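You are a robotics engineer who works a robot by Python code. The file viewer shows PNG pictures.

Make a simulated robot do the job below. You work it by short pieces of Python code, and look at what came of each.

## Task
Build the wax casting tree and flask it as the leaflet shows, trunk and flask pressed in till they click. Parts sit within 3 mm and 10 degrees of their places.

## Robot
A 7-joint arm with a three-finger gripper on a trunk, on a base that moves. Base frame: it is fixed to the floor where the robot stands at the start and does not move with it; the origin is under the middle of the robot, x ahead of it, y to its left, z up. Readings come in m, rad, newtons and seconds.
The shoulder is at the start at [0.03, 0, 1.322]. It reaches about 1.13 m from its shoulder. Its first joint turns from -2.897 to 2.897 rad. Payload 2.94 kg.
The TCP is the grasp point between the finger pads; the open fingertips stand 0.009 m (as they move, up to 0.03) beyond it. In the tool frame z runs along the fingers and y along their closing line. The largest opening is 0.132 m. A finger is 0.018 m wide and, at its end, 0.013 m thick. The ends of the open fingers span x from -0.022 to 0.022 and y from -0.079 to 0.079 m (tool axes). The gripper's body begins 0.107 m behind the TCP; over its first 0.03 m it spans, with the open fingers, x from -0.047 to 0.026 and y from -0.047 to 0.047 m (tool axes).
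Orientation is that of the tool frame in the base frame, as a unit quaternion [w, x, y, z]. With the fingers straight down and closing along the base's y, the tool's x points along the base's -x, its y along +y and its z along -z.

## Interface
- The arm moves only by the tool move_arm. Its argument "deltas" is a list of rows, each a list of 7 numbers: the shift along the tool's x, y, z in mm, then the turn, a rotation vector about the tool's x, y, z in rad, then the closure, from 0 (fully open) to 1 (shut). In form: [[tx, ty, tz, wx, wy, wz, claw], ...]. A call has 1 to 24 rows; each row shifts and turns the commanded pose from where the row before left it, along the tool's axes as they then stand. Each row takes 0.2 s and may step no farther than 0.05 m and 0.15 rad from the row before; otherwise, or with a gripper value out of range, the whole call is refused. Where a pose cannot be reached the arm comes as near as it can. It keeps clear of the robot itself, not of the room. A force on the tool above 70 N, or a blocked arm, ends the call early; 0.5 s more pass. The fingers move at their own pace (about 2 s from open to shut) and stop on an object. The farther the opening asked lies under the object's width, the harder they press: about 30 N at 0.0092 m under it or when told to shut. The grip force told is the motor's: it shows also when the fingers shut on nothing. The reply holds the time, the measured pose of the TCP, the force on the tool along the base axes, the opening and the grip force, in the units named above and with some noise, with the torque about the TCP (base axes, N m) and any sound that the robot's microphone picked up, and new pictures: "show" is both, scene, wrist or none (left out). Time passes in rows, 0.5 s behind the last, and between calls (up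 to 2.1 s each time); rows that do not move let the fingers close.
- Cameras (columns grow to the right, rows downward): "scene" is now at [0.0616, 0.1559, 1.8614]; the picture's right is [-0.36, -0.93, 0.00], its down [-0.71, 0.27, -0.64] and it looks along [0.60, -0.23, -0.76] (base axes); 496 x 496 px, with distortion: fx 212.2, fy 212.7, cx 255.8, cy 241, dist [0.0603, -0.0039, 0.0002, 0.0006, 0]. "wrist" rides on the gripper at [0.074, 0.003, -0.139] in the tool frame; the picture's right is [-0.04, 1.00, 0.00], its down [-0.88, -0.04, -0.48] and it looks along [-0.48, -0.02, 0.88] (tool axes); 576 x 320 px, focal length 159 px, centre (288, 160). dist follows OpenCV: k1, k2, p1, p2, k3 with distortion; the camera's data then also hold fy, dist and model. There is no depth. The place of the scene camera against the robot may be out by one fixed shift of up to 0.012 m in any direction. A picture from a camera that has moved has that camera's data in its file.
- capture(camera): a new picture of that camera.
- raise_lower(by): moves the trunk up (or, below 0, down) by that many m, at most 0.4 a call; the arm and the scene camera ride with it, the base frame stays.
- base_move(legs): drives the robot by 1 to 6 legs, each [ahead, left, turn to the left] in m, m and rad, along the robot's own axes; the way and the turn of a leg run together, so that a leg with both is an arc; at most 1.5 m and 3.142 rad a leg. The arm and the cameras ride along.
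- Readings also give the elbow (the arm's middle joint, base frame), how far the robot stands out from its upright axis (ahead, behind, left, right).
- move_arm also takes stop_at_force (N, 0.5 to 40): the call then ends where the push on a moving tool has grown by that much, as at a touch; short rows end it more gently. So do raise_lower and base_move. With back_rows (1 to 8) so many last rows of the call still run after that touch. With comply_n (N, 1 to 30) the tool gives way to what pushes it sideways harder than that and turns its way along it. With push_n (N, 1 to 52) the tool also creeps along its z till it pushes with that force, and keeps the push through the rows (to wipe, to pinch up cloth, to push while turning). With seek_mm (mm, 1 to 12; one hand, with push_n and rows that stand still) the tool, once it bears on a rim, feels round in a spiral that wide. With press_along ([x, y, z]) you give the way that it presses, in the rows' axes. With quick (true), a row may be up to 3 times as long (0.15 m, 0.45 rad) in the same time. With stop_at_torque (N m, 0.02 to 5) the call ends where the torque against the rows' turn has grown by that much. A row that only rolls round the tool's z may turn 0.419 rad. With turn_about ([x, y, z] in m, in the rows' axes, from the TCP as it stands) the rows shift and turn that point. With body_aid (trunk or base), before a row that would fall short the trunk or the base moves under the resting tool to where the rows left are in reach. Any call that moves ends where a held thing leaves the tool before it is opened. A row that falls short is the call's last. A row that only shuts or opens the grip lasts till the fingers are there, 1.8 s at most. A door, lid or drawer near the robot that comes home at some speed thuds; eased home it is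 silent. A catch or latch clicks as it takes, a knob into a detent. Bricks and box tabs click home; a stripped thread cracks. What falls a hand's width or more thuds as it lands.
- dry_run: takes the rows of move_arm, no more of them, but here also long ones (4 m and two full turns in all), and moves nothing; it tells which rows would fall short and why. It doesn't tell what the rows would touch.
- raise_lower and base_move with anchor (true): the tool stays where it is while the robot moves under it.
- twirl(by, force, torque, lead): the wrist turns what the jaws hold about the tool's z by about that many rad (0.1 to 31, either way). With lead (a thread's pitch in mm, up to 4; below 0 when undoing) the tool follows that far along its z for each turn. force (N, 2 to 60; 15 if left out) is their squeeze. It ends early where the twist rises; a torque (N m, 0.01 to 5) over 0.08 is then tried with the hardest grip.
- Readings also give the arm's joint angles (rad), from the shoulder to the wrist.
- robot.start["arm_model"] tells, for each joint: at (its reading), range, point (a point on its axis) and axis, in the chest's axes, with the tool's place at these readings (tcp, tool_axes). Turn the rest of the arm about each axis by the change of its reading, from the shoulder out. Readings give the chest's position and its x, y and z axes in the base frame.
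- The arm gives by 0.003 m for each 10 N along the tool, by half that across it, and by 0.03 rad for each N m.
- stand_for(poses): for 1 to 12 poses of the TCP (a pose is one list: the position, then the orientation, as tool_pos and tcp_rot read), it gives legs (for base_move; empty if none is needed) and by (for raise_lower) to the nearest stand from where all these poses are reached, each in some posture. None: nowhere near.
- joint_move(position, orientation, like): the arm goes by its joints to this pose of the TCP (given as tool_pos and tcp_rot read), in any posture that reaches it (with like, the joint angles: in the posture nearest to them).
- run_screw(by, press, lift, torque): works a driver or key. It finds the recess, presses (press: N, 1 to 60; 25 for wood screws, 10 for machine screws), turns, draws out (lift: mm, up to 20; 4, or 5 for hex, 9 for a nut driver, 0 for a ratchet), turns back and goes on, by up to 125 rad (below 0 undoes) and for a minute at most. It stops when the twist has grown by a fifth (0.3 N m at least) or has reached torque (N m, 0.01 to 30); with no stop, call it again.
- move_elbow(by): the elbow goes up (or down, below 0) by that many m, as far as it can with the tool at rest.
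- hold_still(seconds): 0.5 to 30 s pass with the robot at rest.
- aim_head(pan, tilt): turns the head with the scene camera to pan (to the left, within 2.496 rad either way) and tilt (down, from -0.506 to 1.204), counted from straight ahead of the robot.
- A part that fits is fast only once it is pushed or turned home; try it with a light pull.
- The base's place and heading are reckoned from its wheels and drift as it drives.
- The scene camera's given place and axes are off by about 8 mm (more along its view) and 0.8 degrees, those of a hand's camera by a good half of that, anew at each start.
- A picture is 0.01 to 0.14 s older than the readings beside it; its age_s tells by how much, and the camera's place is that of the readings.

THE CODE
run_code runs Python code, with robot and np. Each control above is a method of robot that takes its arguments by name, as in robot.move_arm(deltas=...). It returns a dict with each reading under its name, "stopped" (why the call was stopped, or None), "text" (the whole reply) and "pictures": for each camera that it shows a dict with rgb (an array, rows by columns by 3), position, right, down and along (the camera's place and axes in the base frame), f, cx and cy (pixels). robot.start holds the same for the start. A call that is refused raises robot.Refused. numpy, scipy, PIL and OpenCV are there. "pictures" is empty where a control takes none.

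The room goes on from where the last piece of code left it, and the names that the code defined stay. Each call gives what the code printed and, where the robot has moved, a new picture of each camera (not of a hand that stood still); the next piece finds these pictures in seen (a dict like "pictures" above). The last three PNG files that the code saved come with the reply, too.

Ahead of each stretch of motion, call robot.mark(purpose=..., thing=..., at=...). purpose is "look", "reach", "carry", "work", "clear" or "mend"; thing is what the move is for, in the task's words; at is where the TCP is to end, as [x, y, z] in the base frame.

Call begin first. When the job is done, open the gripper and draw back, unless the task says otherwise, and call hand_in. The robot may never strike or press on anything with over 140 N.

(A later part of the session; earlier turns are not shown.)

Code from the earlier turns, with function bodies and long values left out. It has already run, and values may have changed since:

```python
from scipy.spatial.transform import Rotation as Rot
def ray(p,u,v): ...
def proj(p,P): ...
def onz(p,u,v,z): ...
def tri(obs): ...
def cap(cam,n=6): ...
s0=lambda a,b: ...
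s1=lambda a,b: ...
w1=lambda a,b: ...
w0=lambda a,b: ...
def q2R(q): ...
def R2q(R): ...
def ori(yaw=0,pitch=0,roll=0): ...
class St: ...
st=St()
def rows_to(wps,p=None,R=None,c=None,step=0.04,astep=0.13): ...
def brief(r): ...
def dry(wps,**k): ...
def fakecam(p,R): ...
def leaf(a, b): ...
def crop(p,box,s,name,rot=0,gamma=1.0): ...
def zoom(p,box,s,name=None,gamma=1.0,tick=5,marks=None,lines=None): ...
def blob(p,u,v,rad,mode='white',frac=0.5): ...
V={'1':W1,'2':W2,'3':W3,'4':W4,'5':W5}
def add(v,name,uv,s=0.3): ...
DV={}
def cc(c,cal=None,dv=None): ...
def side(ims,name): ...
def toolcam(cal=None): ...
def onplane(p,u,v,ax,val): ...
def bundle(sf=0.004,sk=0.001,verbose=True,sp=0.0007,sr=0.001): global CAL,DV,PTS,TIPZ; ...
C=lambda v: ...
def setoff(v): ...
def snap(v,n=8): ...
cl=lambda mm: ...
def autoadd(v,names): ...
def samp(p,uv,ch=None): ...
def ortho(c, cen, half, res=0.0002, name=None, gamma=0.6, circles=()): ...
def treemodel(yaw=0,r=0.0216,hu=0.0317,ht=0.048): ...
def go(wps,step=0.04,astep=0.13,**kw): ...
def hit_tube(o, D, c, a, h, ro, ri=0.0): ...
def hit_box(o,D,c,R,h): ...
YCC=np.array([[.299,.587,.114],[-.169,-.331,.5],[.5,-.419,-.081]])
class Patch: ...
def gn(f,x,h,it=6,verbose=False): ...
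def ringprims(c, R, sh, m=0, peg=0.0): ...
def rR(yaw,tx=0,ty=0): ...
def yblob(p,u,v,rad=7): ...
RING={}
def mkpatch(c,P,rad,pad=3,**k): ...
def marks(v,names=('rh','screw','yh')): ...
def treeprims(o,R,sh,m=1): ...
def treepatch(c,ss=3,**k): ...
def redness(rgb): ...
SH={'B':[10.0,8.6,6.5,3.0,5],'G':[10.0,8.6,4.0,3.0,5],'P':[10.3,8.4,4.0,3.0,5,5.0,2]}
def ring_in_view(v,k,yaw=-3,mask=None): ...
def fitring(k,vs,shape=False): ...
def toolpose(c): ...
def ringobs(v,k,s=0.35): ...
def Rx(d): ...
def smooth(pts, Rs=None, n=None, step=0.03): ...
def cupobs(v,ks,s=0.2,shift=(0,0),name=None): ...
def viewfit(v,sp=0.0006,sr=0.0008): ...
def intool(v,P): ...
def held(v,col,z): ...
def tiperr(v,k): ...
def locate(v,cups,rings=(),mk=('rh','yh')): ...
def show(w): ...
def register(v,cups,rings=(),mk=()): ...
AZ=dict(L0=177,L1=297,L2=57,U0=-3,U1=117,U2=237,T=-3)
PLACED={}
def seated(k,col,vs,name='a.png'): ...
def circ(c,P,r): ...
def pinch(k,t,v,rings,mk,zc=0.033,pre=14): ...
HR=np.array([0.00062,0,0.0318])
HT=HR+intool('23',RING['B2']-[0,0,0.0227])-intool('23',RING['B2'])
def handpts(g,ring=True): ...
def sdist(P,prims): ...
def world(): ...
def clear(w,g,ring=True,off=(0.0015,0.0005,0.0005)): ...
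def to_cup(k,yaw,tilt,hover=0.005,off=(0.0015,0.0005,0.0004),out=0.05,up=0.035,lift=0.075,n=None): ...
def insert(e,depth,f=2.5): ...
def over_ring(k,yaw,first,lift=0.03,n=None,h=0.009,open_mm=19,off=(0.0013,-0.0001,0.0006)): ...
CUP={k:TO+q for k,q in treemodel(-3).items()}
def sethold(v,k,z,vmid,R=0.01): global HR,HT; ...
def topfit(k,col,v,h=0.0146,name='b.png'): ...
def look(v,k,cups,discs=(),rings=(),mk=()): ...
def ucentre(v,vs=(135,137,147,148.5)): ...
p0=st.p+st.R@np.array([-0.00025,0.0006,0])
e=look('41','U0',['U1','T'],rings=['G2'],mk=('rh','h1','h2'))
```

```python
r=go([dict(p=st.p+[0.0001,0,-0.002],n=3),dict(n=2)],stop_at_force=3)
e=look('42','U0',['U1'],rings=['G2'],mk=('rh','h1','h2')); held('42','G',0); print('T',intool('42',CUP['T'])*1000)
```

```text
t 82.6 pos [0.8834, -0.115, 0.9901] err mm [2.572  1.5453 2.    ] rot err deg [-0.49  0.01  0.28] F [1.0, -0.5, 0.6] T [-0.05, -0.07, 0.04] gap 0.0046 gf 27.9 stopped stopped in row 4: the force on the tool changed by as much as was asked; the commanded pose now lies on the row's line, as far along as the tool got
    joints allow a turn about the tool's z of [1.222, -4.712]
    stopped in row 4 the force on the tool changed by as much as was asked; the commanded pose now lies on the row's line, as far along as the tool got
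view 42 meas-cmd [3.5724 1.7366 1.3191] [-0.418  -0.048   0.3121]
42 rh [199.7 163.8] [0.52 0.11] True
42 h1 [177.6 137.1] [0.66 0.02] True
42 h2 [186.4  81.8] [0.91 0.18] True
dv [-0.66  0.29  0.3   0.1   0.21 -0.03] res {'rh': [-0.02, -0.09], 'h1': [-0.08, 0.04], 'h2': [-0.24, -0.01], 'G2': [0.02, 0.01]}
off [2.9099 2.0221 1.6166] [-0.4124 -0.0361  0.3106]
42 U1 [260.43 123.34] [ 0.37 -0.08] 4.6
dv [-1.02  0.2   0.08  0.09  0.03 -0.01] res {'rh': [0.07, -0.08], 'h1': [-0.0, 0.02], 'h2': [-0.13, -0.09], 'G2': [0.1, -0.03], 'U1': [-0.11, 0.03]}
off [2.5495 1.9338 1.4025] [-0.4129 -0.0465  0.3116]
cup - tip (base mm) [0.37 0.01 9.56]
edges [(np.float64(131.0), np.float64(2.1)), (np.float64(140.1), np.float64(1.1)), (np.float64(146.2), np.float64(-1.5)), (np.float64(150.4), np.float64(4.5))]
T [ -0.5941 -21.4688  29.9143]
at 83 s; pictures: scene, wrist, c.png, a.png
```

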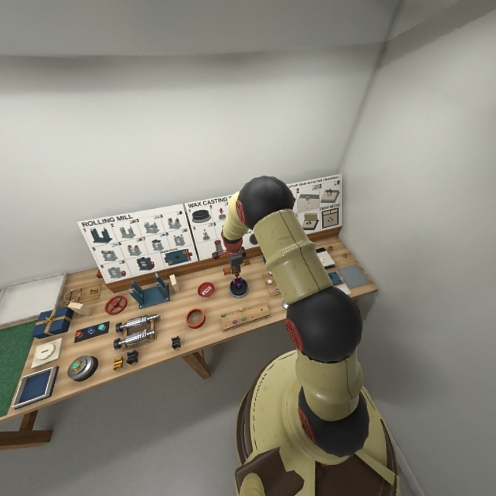

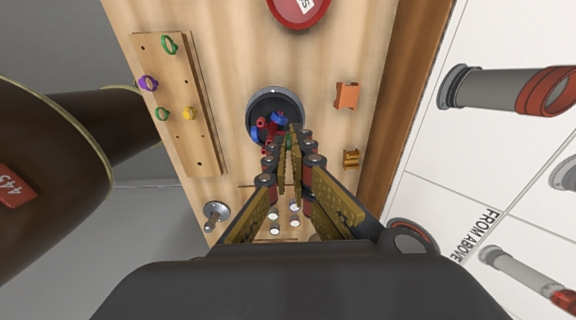

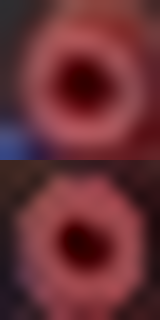

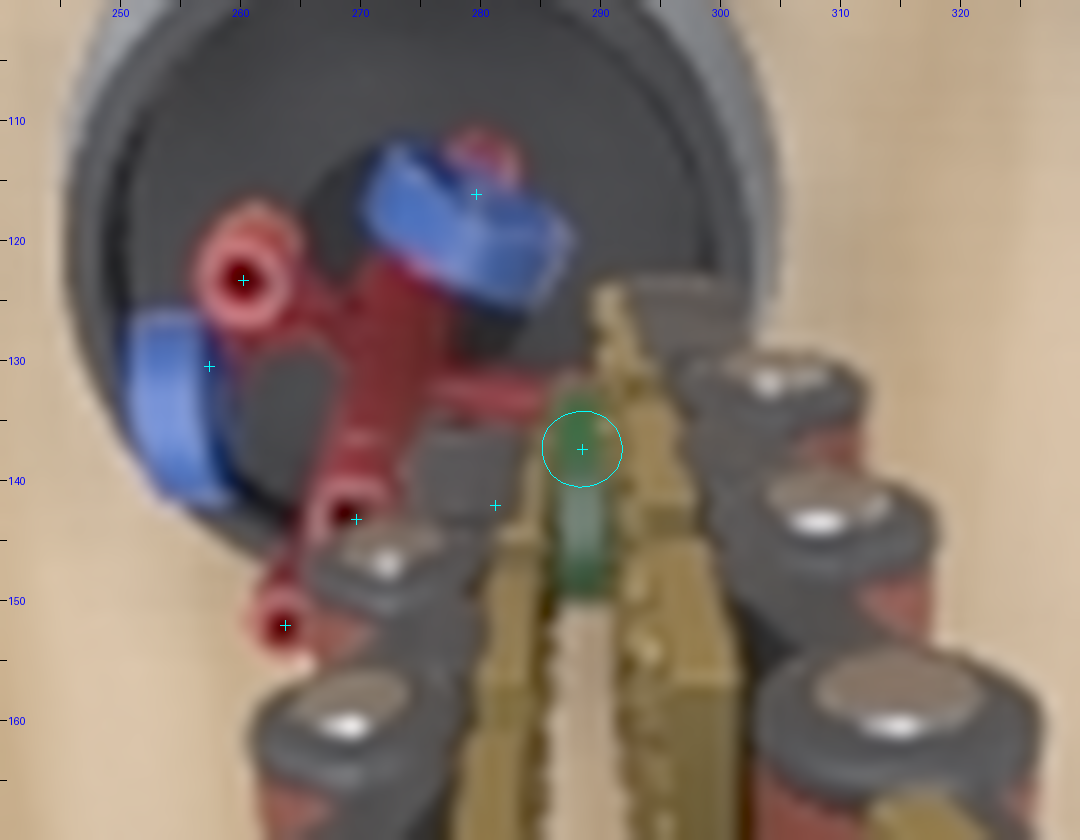

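```python
st.p[2]=0.9897
robot.mark(purpose='clear',thing='green ring',at=(st.p+[0,0,0.025]).round(4).tolist())
w=over_ring('G3',-93.2,[0,0,0.025],lift=0.025,n=11,open_mm=17,off=(0.0023,0.0004,0.0005)); show(w)
r=go([dict(c=cl(8.6))]+w[:1]); W=snap('43'); register('43',['U1','T'],['G2'],('rh','h1','h2')); topfit('U0','G','43',h=0.0135)
zoom(W,(240,95,330,165),12,'a.png',gamma=0.7)
assert clear(w[1:],17,False)>8
robot.mark(purpose='reach',thing='green ring',at=(RING['G3']+[0,0,0.033]).round(4).tolist())
r=go(w[1:]); W=snap('44'); register('44',[],['G3'],('h2',))
t,yw=ring_in_view('44','G3')
```

```text
[[881, -117, 1015], [875, -112, 1022], [862, -102, 1026], [845, -88, 1026], [825, -72, 1024], [805, -55, 1017], [784, -39, 1007], [766, -24, 993], [752, -13, 975], [744, -6, 955], [741, -4, 939], [740, -3, 928], [740, -3, 923], [740, -3, 922]]
t 83.8 pos [0.8816, -0.1146, 1.0138] err mm [ 0.772   1.9453 -0.9   ] rot err deg [-0.49 -0.15  0.28] F [0.2, -1.0, 0.0] T [0.03, 0.01, 0.0] gap 0.0081 gf 0.1 stopped None
    joints allow a turn about the tool's z of [1.222, -4.712]
view 43 meas-cmd [ 1.8449  1.745  -1.4991] [-0.4806 -0.0978  0.2715]
43 rh [206.  157.8] [0.36 0.1 ] True
43 h1 [186.  132.6] [0.57 0.17] True
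43 h2 [195.5  81.2] [0.8  0.51] True
dv [-0.57  0.5   0.37  0.16  0.24 -0.04] res {'rh': [0.12, 0.02], 'h1': [-0.01, -0.0], 'h2': [-0.18, -0.19], 'G2': [-0.22, 0.07]}
off [ 1.2743  2.2453 -1.1284] [-0.4714 -0.0843  0.2691]
43 U1 [263.93 118.4 ] [0.01 0.05] 2.7
43 T [271.63 135.65] [-0.81 -0.37] 4.1
dv [-0.17  0.46  0.87  0.28  0.33 -0.14] res {'rh': [0.04, -0.09], 'h1': [-0.07, -0.08], 'h2': [-0.26, -0.18], 'G2': [-0.26, 0.02], 'U1': [-0.27, -0.14], 'T': [0.52, 0.24]}
off [ 1.6757  2.2036 -0.6317] [-0.4646 -0.079   0.2635]
U0 top view: offset mm, yaw [-0.12  0.94 -2.85] 5.0
clearance [ 27.3  31.   34.8  41.4  53.2  63.9  79.2  94.1 100.4 103.2 103.5 103.5 103.6]
t 86.7 pos [0.7416, -0.0014, 0.9206] err mm [ 1.3331  1.8709 -0.9947] rot err deg [-0.25 -0.07  0.36] F [-0.7, 0.4, -0.2] T [0.04, 0.0, 0.0] gap 0.0167 gf 0.1 stopped None
    joints allow a turn about the tool's z of [1.047, -4.887]
view 44 meas-cmd [ 1.5322  1.0218 -1.5247] [-0.3373 -0.0956  0.3047]
44 h2 [290.3 164.4] [0.55 0.51] True
dv [-0.55  0.32 -0.2   0.05  0.04 -0.02] res {'h2': [-0.13, -0.27], 'G3': [-0.1, 0.08]}
off [ 0.982   1.3401 -1.7296] [-0.3342 -0.0934  0.3036]
G3 fit [742.585   -2.9074  -4.8507] 3.81635347097423 tool mm [-0.6797  1.3067 39.7775]
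at 87 s; pictures: scene, wrist, b.png, a.png, c.png
```

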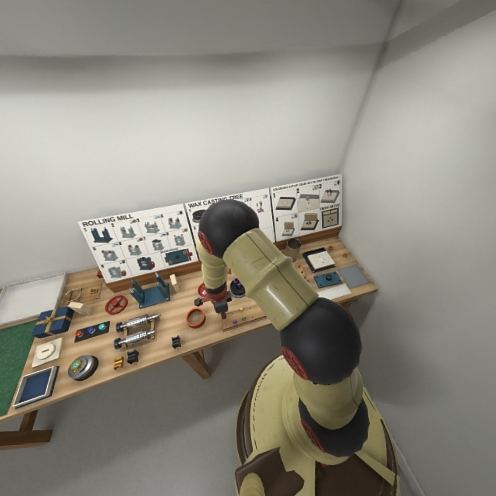

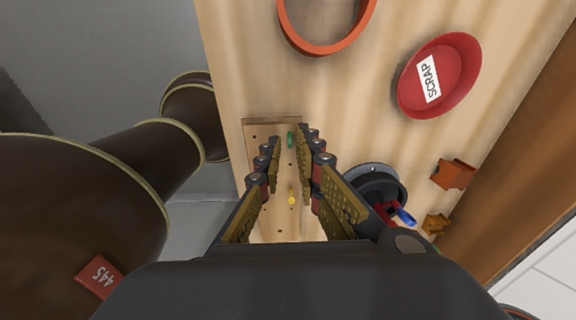

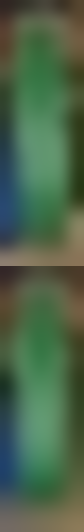

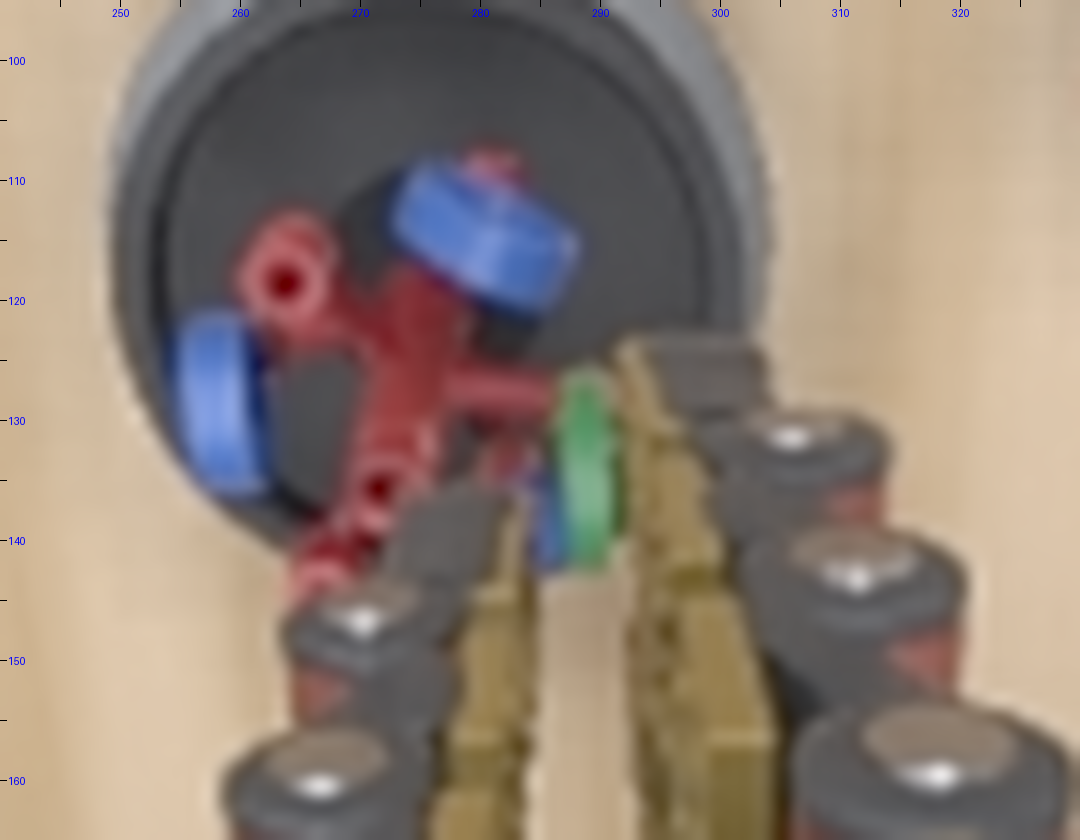

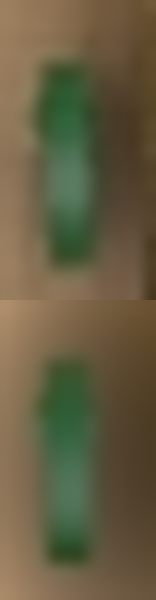

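```python
YB=-0.00027
def pinch(k,t,v,rings,mk,zc=0.033,pre=13,xc=0.,comp=(-0.0005,-0.0011)):
    r=go([dict(p=st.p+st.R@np.array([t[0]-xc+comp[0],t[1]-YB+comp[1],t[2]-zc]),n=3,c=cl(pre))],stop_at_force=6)
    assert not r['stopped']
    snap(v+'a'); register(v+'a',[],rings,mk); t,yw=ring_in_view(v+'a',k)
    d=np.array([t[0]-xc,t[1]-YB,t[2]-zc]); assert np.abs(d).max()<0.0025,d
    w=[dict(c=1.0)]
    if abs(d[1])>0.0004 or np.abs(d).max()>0.001: w=[dict(p=st.p+st.R@d,c=1.0)]+[dict(n=3)]
    r=go(w); W=snap(v); register(v,[],[q for q in rings if q!=k],mk)
    print('ring in tool',intool(v,RING[k])*1000); held(v,k[0],zc)
    zoom(W,(265,115,315,170),14,'a.png',marks=[proj(C(v),RING[k])],gamma=0.7)
PTS['h3']=np.r_[RING['B3'][:2],PTS['h1'][2]]; PTS['h4']=np.r_[RING['G1'][:2],PTS['h1'][2]]
register('44',[],[],('h3','h4','rh')); t,yw=ring_in_view('44','G3')
pinch('G3',t,'45',['G3'],('h2','h3','rh'),zc=0.0333)
```

```text
44 h3 [254.5 136.9] [0.41 0.64] True
44 h4 [291.7 208.7] [0.39 0.48] True
44 rh [280. 231.] [0.19 0.57] True
dv [-0.52  0.43 -0.47  0.17  0.01 -0.02] res {'h2': [-0.15, -0.1], 'G3': [-0.12, 0.26], 'h3': [-0.0, -0.22], 'h4': [-0.05, -0.08], 'rh': [0.11, -0.19]}
off [ 1.0157  1.4527 -1.9956] [-0.3275 -0.0952  0.3033]
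G3 fit [742.6836  -2.6225  -4.6967] 3.864285696637836 tool mm [-0.5105  1.3622 39.5106]
t 87.6 pos [0.7425, -0.0034, 0.9142] err mm [ 1.7581  0.9095 -1.184 ] rot err deg [-0.41 -0.07  0.36] F [0.1, -0.8, 0.6] T [-0.02, 0.02, 0.01] gap 0.0127 gf 0.2 stopped None
    joints allow a turn about the tool's z of [1.047, -4.887]
view 45a meas-cmd [ 1.4905  0.7132 -1.2578] [-0.4152 -0.0041  0.3432]
45a h2 [289.6 165.7] [0.09 0.45] True
45a h3 [252.7 137.5] [-0.09  0.68] True
45a rh [279.2 233.2] [-0.14  0.54] True
dv [ 0.02  0.24 -0.41  0.16 -0.05 -0.01] res {'h2': [-0.09, -0.13], 'h3': [0.05, -0.37], 'rh': [0.13, -0.23], 'G3': [-0.06, 0.49]}
off [ 1.5084  0.9574 -1.6695] [-0.4063 -0.007   0.3429]
G3 fit [742.4449  -1.8874  -0.2725] 5.278365552459169 tool mm [ 1.7104  0.1046 33.6087]
t 88.5 pos [0.7432, -0.0022, 0.9143] err mm [ 1.9886  0.4227 -0.7753] rot err deg [-0.32  0.01  0.28] F [-1.0, 0.3, 1.3] T [-0.01, -0.05, -0.02] gap 0.0049 gf 18.9 stopped None
    mean force [0.52, 0.19, 0.27]
    joints allow a turn about the tool's z of [1.047, -4.887]
view 45 meas-cmd [ 2.308   0.6213 -1.0528] [-0.3754 -0.0188  0.3082]
45 h2 [289.5 166.6] [0.81 0.19] True
45 h3 [252.7 138.4] [0.77 0.22] True
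45 rh [279.2 233.6] [0.43 0.16] True
dv [-0.78  0.27 -0.09  0.05  0.05 -0.03] res {'h2': [-0.22, -0.03], 'h3': [-0.11, -0.03], 'rh': [0.02, -0.04]}
off [ 1.5266  0.8944 -1.1416] [-0.3728 -0.0158  0.3064]
ring in tool [-0.9304 -0.1342 33.8458]
edges [(np.float64(133.1), np.float64(-2.9)), (np.float64(150.5), np.float64(4.4))]
at 89 s; pictures: scene, wrist, c.png, a.png
```

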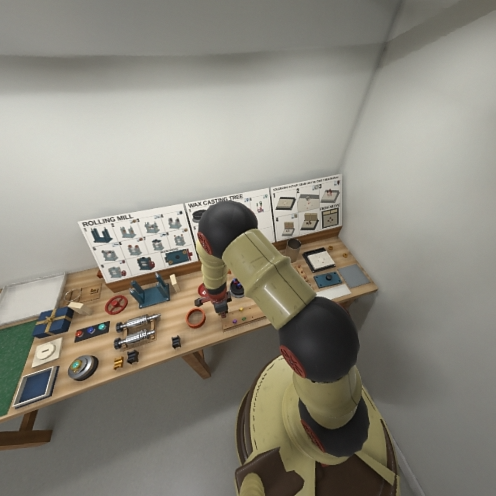

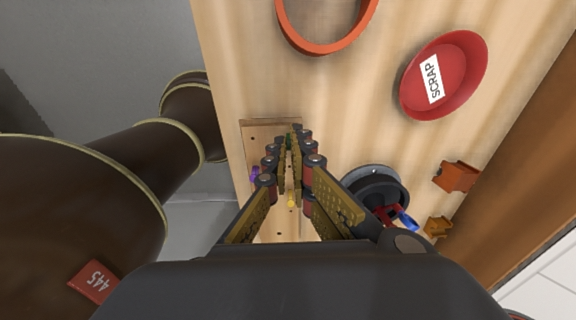

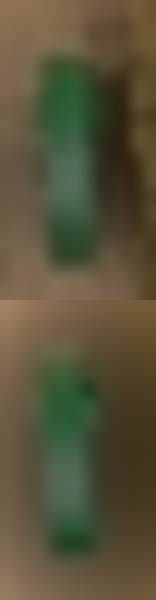

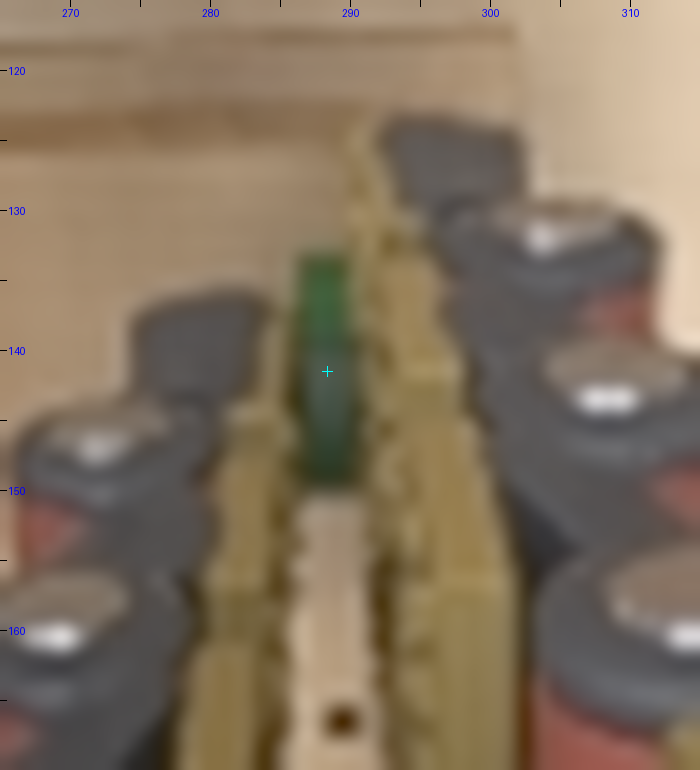

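```python
sethold('45','G3',0.0336,141.65); HT[1]=HR[1]=YB
w=to_cup('U1',27,0,out=0.035,up=0.04,lift=0.10,off=(0.0022,0.0015,-0.0012)); show(w); m=clear(w,4.4,off=(0.0022,0.0015,-0.0012)); dry(w)
assert m>2
robot.mark(purpose='carry',thing='green ring',at=(w[-1]['p']-[0,0,0.014]).round(4).tolist())
r=go(w); e=look('46','U1',['U2','T'],rings=['G2'],mk=('rh','h4','h2')); held('46','G',0)
```

```text
held [-1.0381  0.     33.6   ] [-0.8909  0.     56.2995]
[[741, -3, 928], [741, -3, 933], [742, -3, 939], [742, -3, 947], [744, -4, 956], [746, -6, 967], [750, -9, 977], [755, -13, 988], [762, -17, 998], [770, -23, 1007], [779, -30, 1015], [789, -37, 1021], [799, -45, 1026], [809, -53, 1028], [818, -62, 1029], [827, -69, 1028], [834, -77, 1025], [840, -83, 1021], [844, -89, 1017], [847, -93, 1013], [848, -96, 1010], [849, -97, 1006]]
clearance [108.1 108.  108.1 107.7 106.7 105.9 102.8  98.8  94.9  89.5  83.7  78.3  71.9  61.2  50.8  40.9  31.9  23.9  17.3  12.3   9.    5. ]
24 every row is in reach
t 93.6 pos [0.8501, -0.0948, 1.0073] err mm [1.0918 1.9567 1.5329] rot err deg [-0.47  0.    0.18] F [0.8, 0.1, -0.3] T [-0.01, 0.03, 0.01] gap 0.0045 gf 28.2 stopped None
    joints allow a turn about the tool's z of [3.316, -2.618]
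view 46 meas-cmd [0.662  1.6962 1.0063] [-0.4985  0.0341  0.236 ]
46 h4 [301.9  33.9] [ 0.49 -0.38] True
46 h2 [350.   66.9] [ 0.56 -0.26] True
dv [ 0.62 -0.32 -0.3  -0.09 -0.2   0.05] res {'h4': [-0.04, -0.08], 'h2': [-0.05, -0.09], 'G2': [-0.15, 0.23]}
off [1.2869 1.3738 0.7087] [-0.5036  0.0227  0.2386]
46 U2 [262.42 120.84] [0.09 0.07] 3.1
46 T [270.56 138.83] [-0.24 -0.1 ] 2.7
dv [ 0.6  -0.25 -0.27 -0.16 -0.23  0.11] res {'h4': [-0.08, -0.08], 'h2': [-0.09, -0.09], 'G2': [-0.19, 0.23], 'U2': [-0.14, -0.08], 'T': [0.19, 0.09]}
off [1.2669 1.4418 0.7335] [-0.5074  0.021   0.2424]
cup - tip (base mm) [ 0.95  0.55 -6.93]
edges [(np.float64(131.1), np.float64(1.2)), (np.float64(150.5), np.float64(8.9)), (np.float64(152.5), np.float64(-1.3))]
at 94 s; pictures: scene, wrist, c.png, a.png
```

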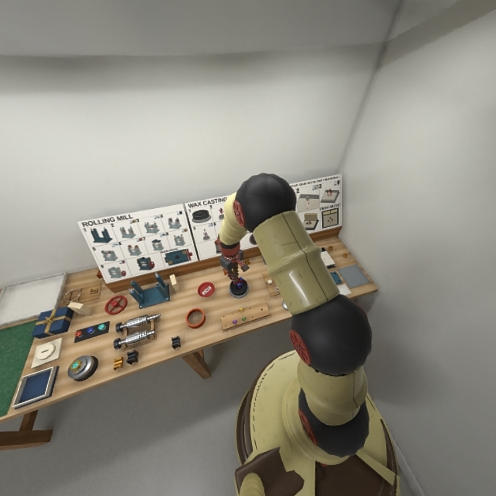

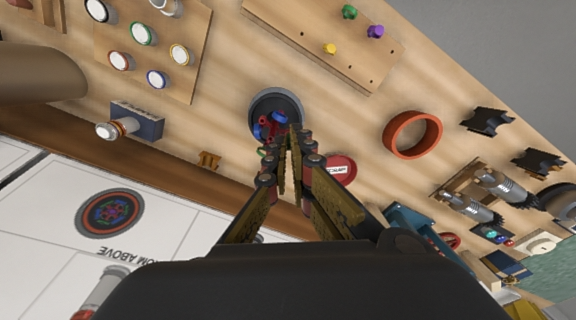

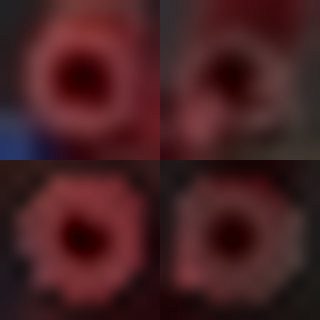

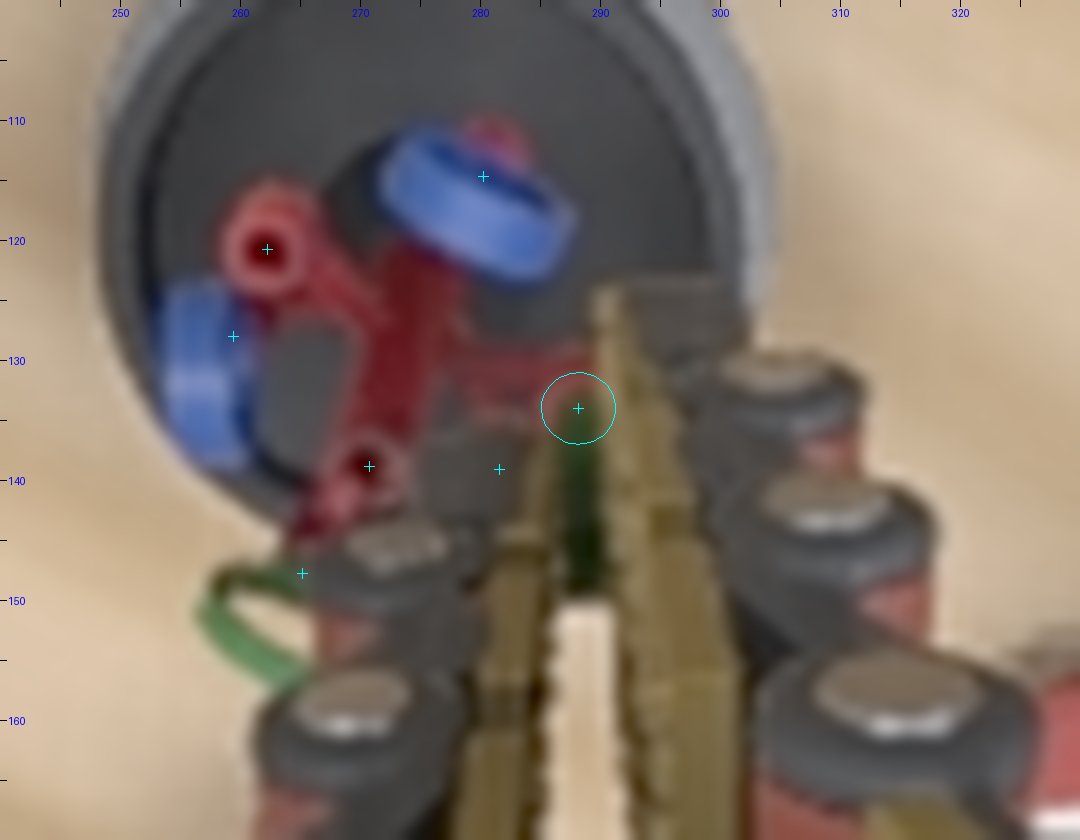

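```python
def insert(e,depth,f=3):
    p0=st.p+np.r_[e[:2],0]; zt=st.p[2]+e[2]-depth; n=int(np.ceil((p0[2]-zt)/0.0012))
    return go([dict(p=p0),dict(p=np.r_[p0[:2],zt],n=n),dict(n=2)],stop_at_force=f)
r=go([dict(p=st.p+e*[0.75,0.75,1]+[0,0,0.0003],n=3)],stop_at_force=3)
kw=dict(rings=['G2'],mk=('h4','h2'),discs=['db','dy'])
e=look('47','U1',['U2','T'],**kw)
if np.hypot(*e[:2])<0.0008:
    r=insert(e*[0.7,0.7,1],0.0098,3.5); e=look('48','U1',['U2'],**kw); held('48','G',0)
```

```text
t 94.7 pos [0.8518, -0.094, 0.9986] err mm [ 2.0768  2.342  -0.5332] rot err deg [-0.47  0.    0.18] F [1.4, 0.2, -0.3] T [-0.04, 0.0, 0.0] gap 0.0045 gf 28.5 stopped None
    joints allow a turn about the tool's z of [3.316, -2.618]
view 47 meas-cmd [ 1.8334  1.8501 -1.0881] [-0.5001 -0.0278  0.1689]
db [151.8  78.8] [ 0.67 -0.21] True
dy [175.9  53. ] [ 0.27 -0.64] True
47 h4 [302.5  30.8] [ 0.39 -0.01] True
47 h2 [352.1  65.3] [0.18 0.09] True
dv [ 0.32 -0.25  0.34 -0.14 -0.07  0.42] res {'db': [-0.28, -0.01], 'dy': [0.13, 0.45], 'h4': [-0.08, -0.09], 'h2': [0.04, -0.2], 'G2': [0.03, -0.05]}
off [ 2.1531  1.6028 -0.7484] [-0.5079 -0.0319  0.1931]
47 U2 [261.37 121.1 ] [0.01 0.07] 2.8
47 T [270.37 139.87] [ 0.2  -0.11] 2.2
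dv [ 0.37 -0.32  0.38 -0.01 -0.01  0.35] res {'db': [-0.24, -0.0], 'dy': [0.18, 0.46], 'h4': [-0.04, -0.1], 'h2': [0.08, -0.21], 'G2': [0.07, -0.06], 'U2': [0.05, -0.08], 'T': [-0.13, 0.09]}
off [ 2.1996  1.5303 -0.712 ] [-0.5007 -0.0285  0.189 ]
cup - tip (base mm) [-0.74  0.04  1.14]
t 97.2 pos [0.8512, -0.0936, 0.9905] err mm [1.9968 2.7113 0.022 ] rot err deg [-0.47  0.    0.18] F [0.3, -0.4, 1.1] T [-0.01, -0.01, -0.01] gap 0.0045 gf 28.2 stopped stopped in row 10: the force on the tool changed by as much as was asked; the commanded pose now lies on the row's line, as far along as the tool got
    joints allow a turn about the tool's z of [3.316, -2.618]
    stopped in row 10 the force on the tool changed by as much as was asked; the commanded pose now lies on the row's line, as far along as the tool got
view 48 meas-cmd [ 1.6377  2.5568 -0.5016] [-0.5325  0.0167  0.1831]
db [147.7  79.6] [1.31 0.18] True
dy [172.2  53.3] [ 0.79 -0.04] True
48 h4 [302.5  30.2] [0.59 0.36] True
48 h2 [353.4  65.6] [0.24 0.32] True
dv [ 0.1  -0.66  0.65 -0.3  -0.04  0.17] res {'db': [-0.39, -0.06], 'dy': [0.1, 0.26], 'h4': [-0.1, -0.04], 'h2': [0.06, -0.12], 'G2': [0.06, -0.02]}
off [1.7407 1.8927 0.1487] [-0.5497  0.0147  0.1927]
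48 U2 [259.96 123.42] [0.09 0.07] 3.3
dv [ 0.1  -0.73  0.61 -0.23 -0.04  0.14] res {'db': [-0.38, -0.04], 'dy': [0.12, 0.28], 'h4': [-0.06, -0.02], 'h2': [0.09, -0.1], 'G2': [0.1, -0.01], 'U2': [-0.05, -0.04]}
off [1.7353 1.8295 0.1121] [-0.5455  0.0144  0.191 ]
cup - tip (base mm) [ 0.28 -0.24  8.98]
edges [(np.float64(131.0), np.float64(1.6)), (np.float64(133.5), np.float64(-1.3)), (np.float64(150.6), np.float64(8.2))]
at 97 s; pictures: scene, wrist, c.png, a.png
```

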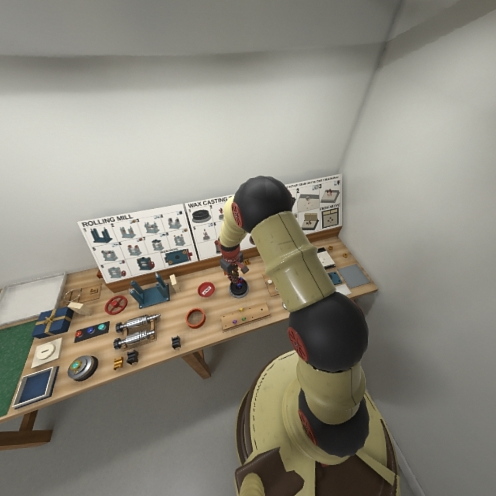

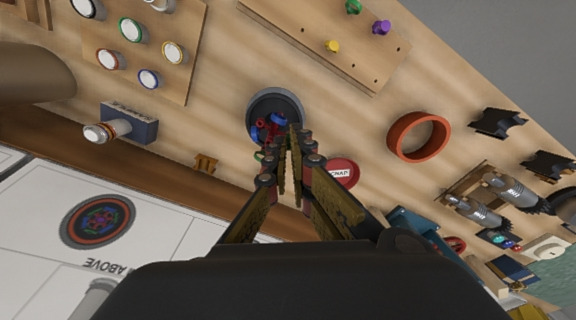

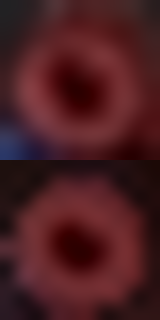

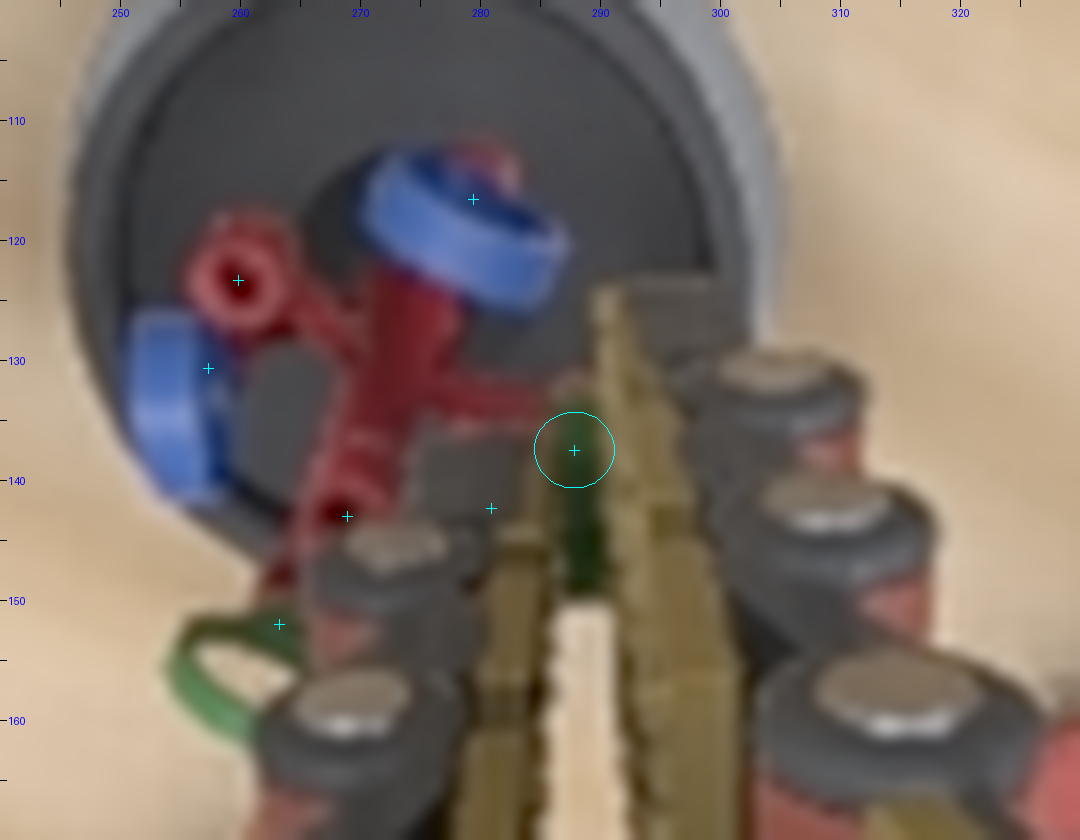

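```python
st.R=Rot.from_rotvec(np.radians([-0.45,0.03,0.2])).as_matrix()@st.R; st.p=st.p+[0.0018,0.0016,-0.0002]
robot.mark(purpose='clear',thing='green ring',at=(st.p+[0,0,0.025]).round(4).tolist())
w=over_ring('G2',87.1,[0,0,0.025],lift=0.02,n=11,open_mm=17,off=(0,0,0)); show(w)
r=go([dict(c=cl(8.8))]+w[:1]); W=snap('49'); register('49',['U2'],['G2'],('h4','h2')); topfit('U1','G','49',h=0.0135)
zoom(W,(240,95,330,165),12,'a.png',gamma=0.7)
assert clear(w[1:],17,False)>8
robot.mark(purpose='reach',thing='green ring',at=(RING['G2']+[0,0,0.033]).round(4).tolist())
r=go(w[1:]); W=snap('50'); register('50',['U2'],['G2','P'],('h1','rh','h4'))
t,yw=ring_in_view('50','G2')
zoom(W,(50,60,210,180),8,'b.png',gamma=0.8,marks=[proj(C('50'),CUP[k]) for k in CUP]+[proj(C('50'),CUP[k]+[0,0,0.0135]) for k in PLACED])
```

```text
[[851, -95, 1015], [844, -94, 1022], [829, -93, 1025], [809, -92, 1025], [786, -90, 1022], [762, -89, 1015], [739, -87, 1004], [720, -86, 989], [705, -85, 971], [698, -84, 953], [695, -84, 938], [694, -84, 928], [694, -84, 924], [694, -84, 922]]
t 98.4 pos [0.8509, -0.0956, 1.0167] err mm [-0.1032 -0.8887  1.422 ] rot err deg [-0.13 -0.05 -0.02] F [-0.4, 0.2, 0.1] T [-0.03, 0.01, 0.0] gap 0.0079 gf 0.1 stopped None
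    joints allow a turn about the tool's z of [3.316, -2.618]
view 49 meas-cmd [-0.555  -1.0349  1.0669] [-0.1339 -0.0409 -0.0614]
49 h4 [301.5  34.9] [-0.15 -0.52] True
49 h2 [347.8  66.7] [-0.27 -0.34] True
dv [ 0.34  0.44 -0.05  0.12 -0.1  -0.07] res {'h4': [-0.02, 0.06], 'h2': [0.17, -0.05], 'G2': [-0.01, 0.16]}
off [-0.2116 -0.59    1.014 ] [-0.1273 -0.0466 -0.0655]
49 U2 [263.56 118.78] [0.03 0.22] 2.9
dv [ 0.24  0.37 -0.22  0.16 -0.15 -0.19] res {'h4': [-0.01, 0.14], 'h2': [0.2, 0.03], 'G2': [0.03, 0.23], 'U2': [-0.03, -0.09]}
off [-0.3189 -0.6685  0.8458] [-0.1246 -0.0494 -0.0723]
U1 top view: offset mm, yaw [ 0.21 -0.36 -4.63] 5.0
clearance [ 27.   30.4  35.5  46.1  62.1  80.5  97.4 108.3 113.7 115.  114.9 114.9 114.9]
t 101.3 pos [0.6941, -0.083, 0.9213] err mm [-0.0038  1.2556 -0.7947] rot err deg [-0.08  0.08 -0.1 ] F [-0.6, 0.0, -0.2] T [-0.03, -0.02, -0.03] gap 0.0168 gf 0.0 stopped None
    joints allow a turn about the tool's z of [4.363, -1.571]
view 50 meas-cmd [ 0.1817  0.3245 -0.6814] [-0.0622  0.1099 -0.1216]
50 h1 [286.9  99.9] [-0.16  0.54] True
50 rh [262.6  42.7] [-0.11  0.62] True
50 h4 [248.6 101.3] [-0.2   0.46] True
dv [-0.25 -0.41  0.12 -0.05  0.02  0.  ] res {'h1': [-0.02, -0.15], 'rh': [-0.05, -0.07], 'h4': [0.08, -0.08], 'G2': [0.01, 0.17], 'P': [0.08, 0.04]}
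off [-0.0645 -0.0814 -0.5636] [-0.0648  0.1112 -0.1215]
50 U2 [ 72.43 126.1 ] [-0.49  0.05] 6.1
dv [-0.25 -0.37 -0.13 -0.04  0.1   0.04] res {'h1': [-0.03, -0.16], 'rh': [-0.1, -0.16], 'h4': [0.02, -0.08], 'G2': [0.01, 0.21], 'P': [0.07, 0.11], 'U2': [0.03, -0.01]}
off [-0.0719 -0.0455 -0.8084] [-0.0645  0.1156 -0.1193]
G2 fit [694.1129 -84.1568  -1.2889] 2.8803335300071415 tool mm [-0.1991 -0.1539 41.1912]
at 101 s; pictures: scene, wrist, a.png, c.png, b.png
```

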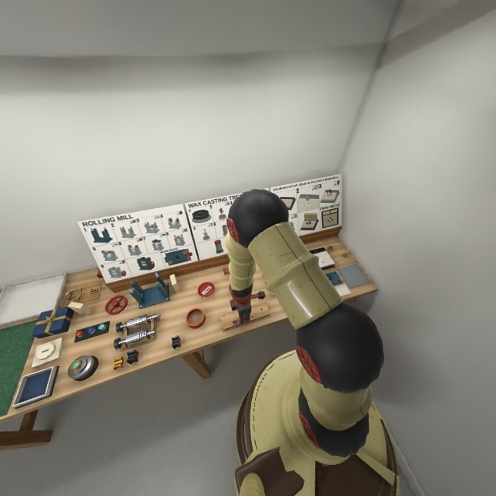

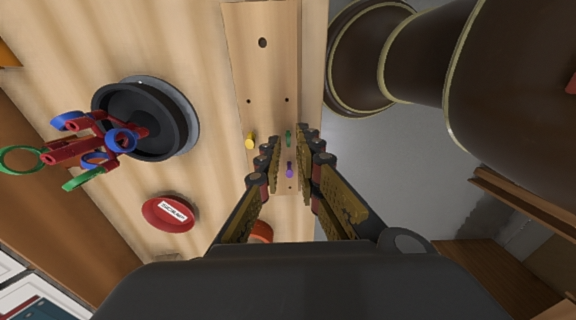

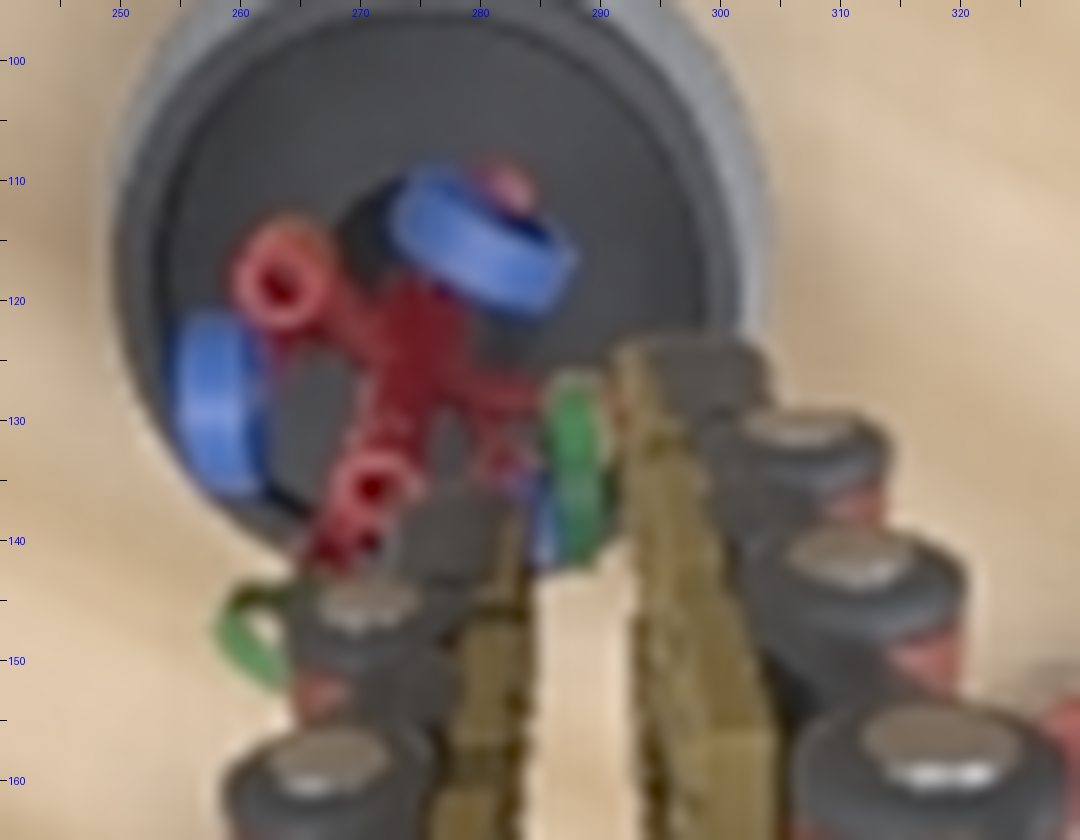

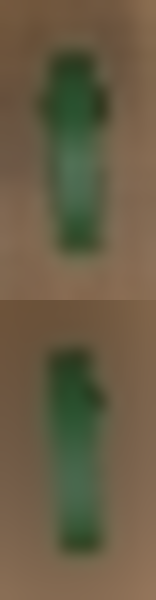

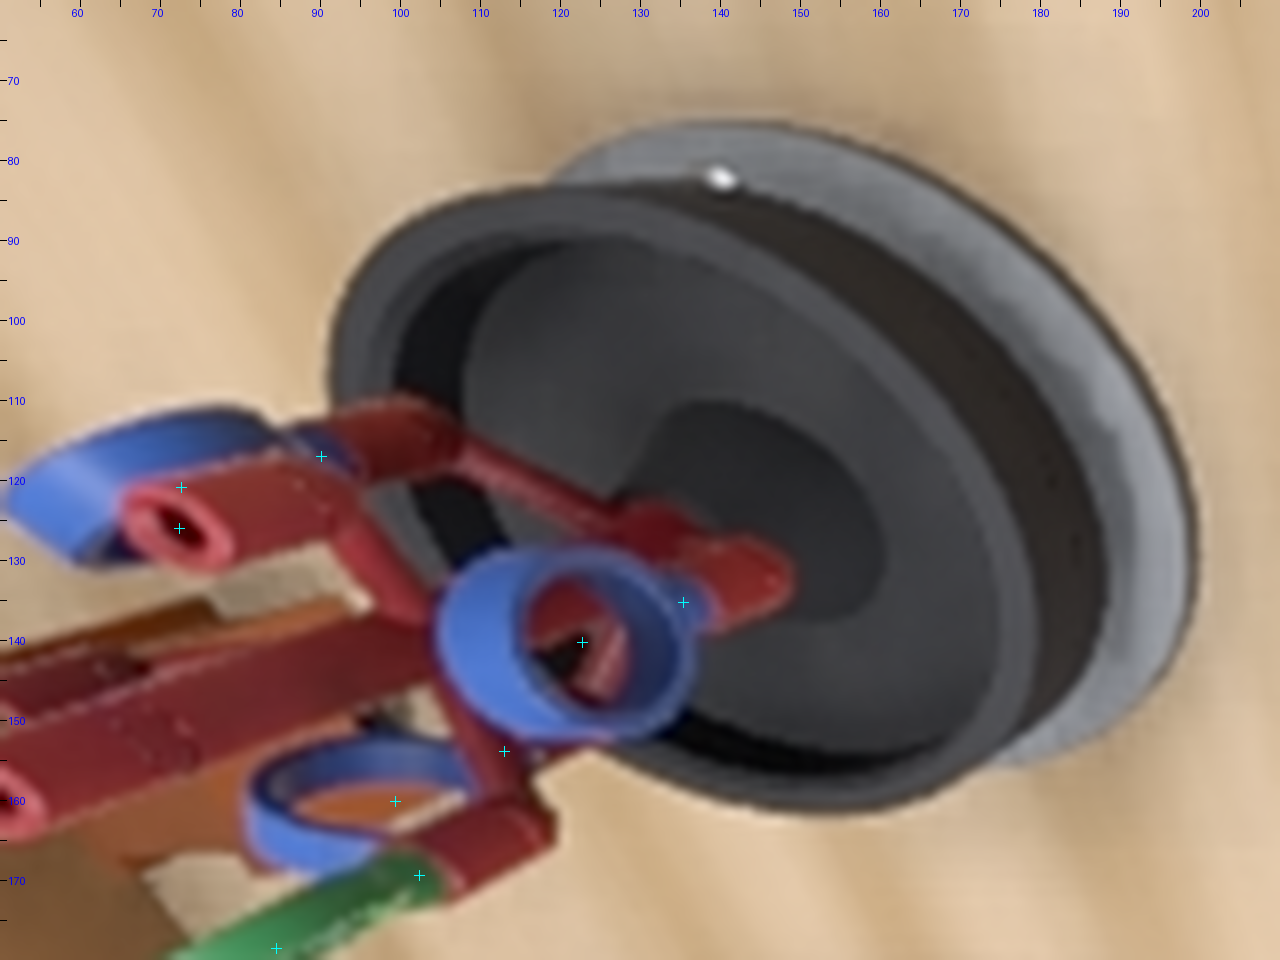

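```python
seated('U1','G',['49','50'],'b.png'); seated('U0','G',['43','50'],'d.png')
c=C('50')
def ringlines(c,k,h,col):
    th=np.linspace(0,6.283,60); R_=rR(AZ[k]); hw=SH[col][2]/2000
    return [proj(c,CUP[k]+[0,0,h]+np.stack([0*th+s,0.01*np.cos(th),0.01*np.sin(th)],1)@R_.T) for s in(-hw,hw)]
zoom(V['50'],(0,105,155,195),10,'e.png',gamma=0.8,lines=sum([ringlines(c,k,0.0137,PLACED[k][0]) for k in PLACED],[]))
```

```text
U1 offset mm / yaw deg [-1.51 -0.64  2.4  -0.68] rms 10.1 [0.2  0.08 0.13 0.28]
U0 offset mm / yaw deg [-0.5   0.35  0.94  0.19] rms 6.6 [0.09 0.03 0.05 0.3 ]
at 101 s; pictures: b.png, d.png, e.png
```

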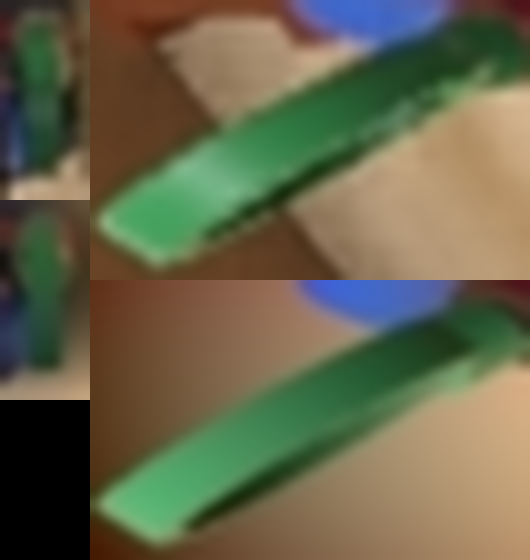

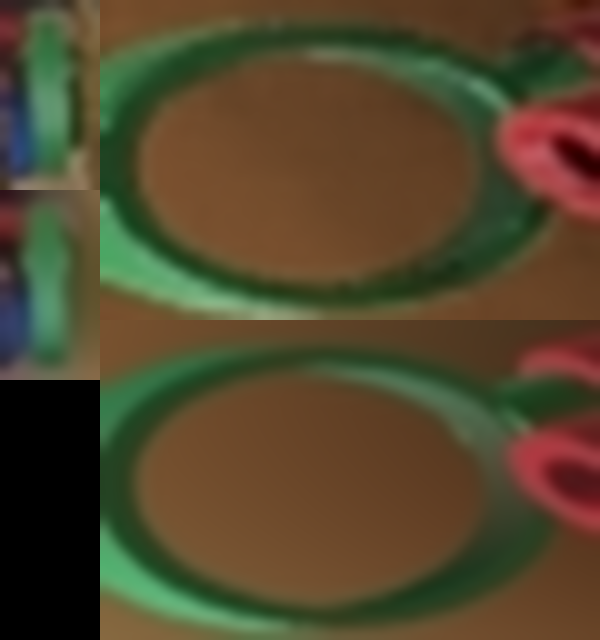

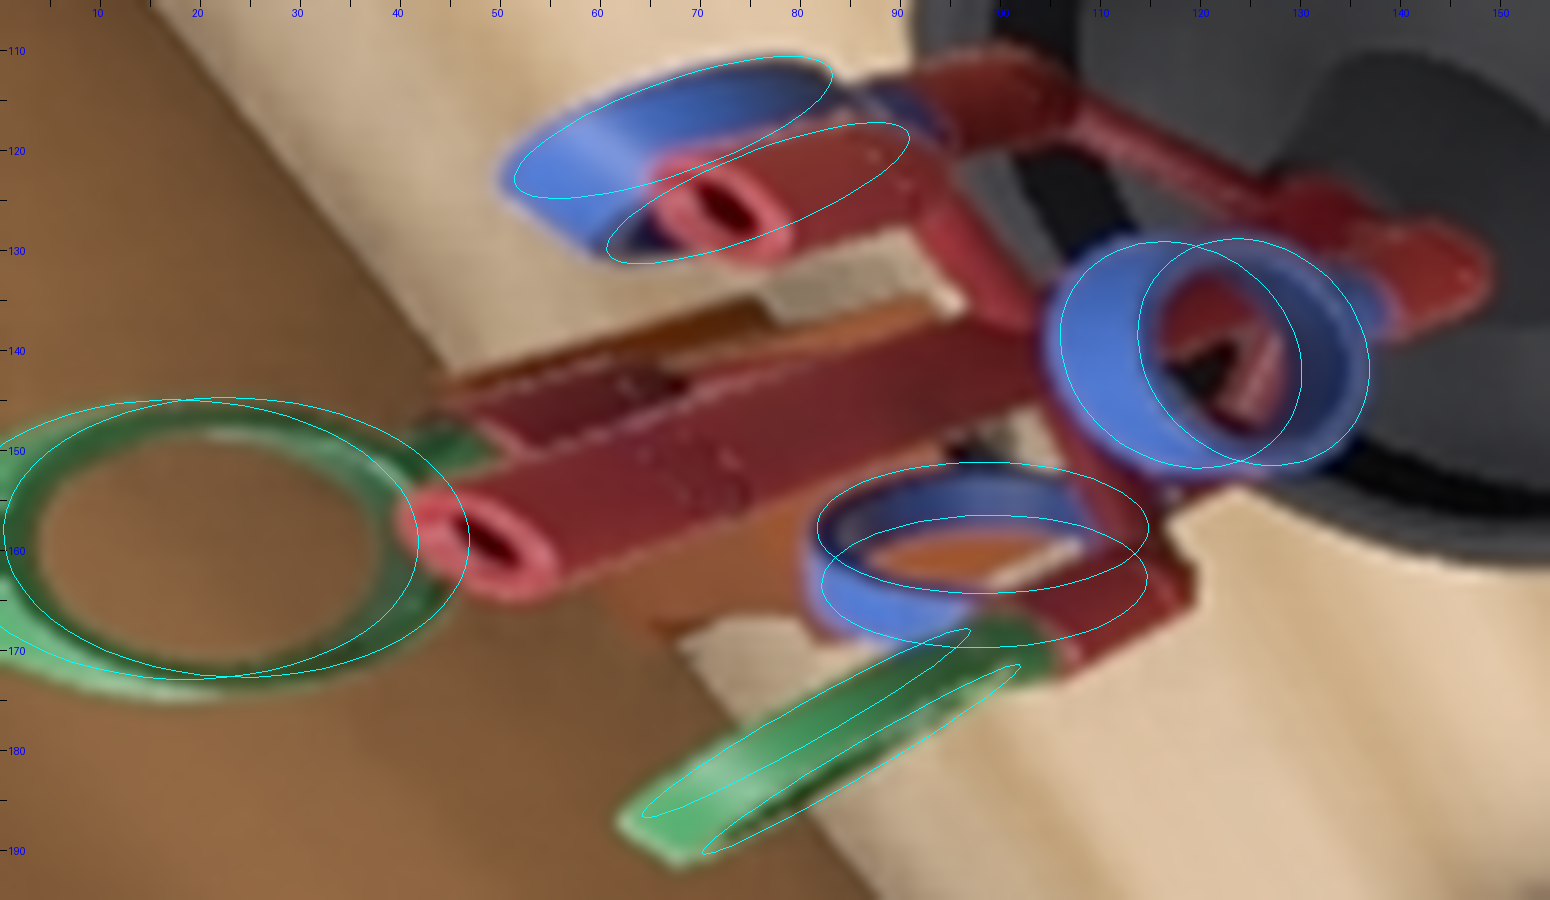

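```python
pinch('G2',t,'51',['G2','P'],('h1','rh','h4'),zc=0.0333,comp=(0,0.0005))
```

```text
t 102.4 pos [0.6953, -0.0818, 0.913] err mm [ 1.8015  2.2256 -1.2035] rot err deg [-0.33 -0.32 -0.02] F [-0.1, 0.7, 0.2] T [-0.03, 0.0, -0.03] gap 0.013 gf 0.0 stopped None
    joints allow a turn about the tool's z of [4.363, -1.571]
view 51a meas-cmd [ 0.7184  0.6076 -1.2453] [-0.3281 -0.2789 -0.0574]
51a h1 [287.9 100.7] [0.62 0.58] True
51a rh [262.6  40.8] [0.7  0.64] True
51a h4 [248.  102.1] [0.57 0.49] True
dv [ 0.54 -0.49  0.16 -0.03 -0.03  0.  ] res {'h1': [-0.09, -0.18], 'rh': [-0.02, -0.03], 'h4': [0.04, -0.09], 'G2': [-0.17, 0.03], 'P': [0.04, 0.19]}
off [ 1.2607  0.1189 -1.0857] [-0.3296 -0.2806 -0.0573]
G2 fit [693.8273 -84.1674  -6.0029] 5.282865314098044 tool mm [ 0.127   1.0884 33.0192]
t 103.4 pos [0.693, -0.0837, 0.9129] err mm [ 0.8646  0.3837 -1.5843] rot err deg [-0.33 -0.15 -0.02] F [-0.4, -0.3, 0.5] T [0.02, 0.02, 0.0] gap 0.0044 gf 25.8 stopped None
    mean force [0.05, -0.26, -0.17]
    joints allow a turn about the tool's z of [4.363, -1.571]
view 51 meas-cmd [ 0.5571 -0.4404 -1.0608] [-0.3901 -0.1673 -0.0576]
51 h1 [286.4 101.4] [0.46 0.12] True
51 rh [261.   41.8] [ 0.48 -0.12] True
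51 h4 [246.8 102.8] [0.5  0.05] True
dv [ 0.5  -0.02  0.05  0.02 -0.02 -0.05] res {'h1': [-0.01, -0.15], 'rh': [0.04, 0.1], 'h4': [-0.04, -0.08], 'P': [-0.21, 0.16]}
off [ 1.055  -0.4592 -1.0154] [-0.3887 -0.1687 -0.0606]
ring in tool [-0.5552 -0.7876 33.3741]
edges [(np.float64(133.0), np.float64(-2.1)), (np.float64(150.5), np.float64(3.9))]
at 103 s; pictures: scene, wrist, c.png, a.png
```

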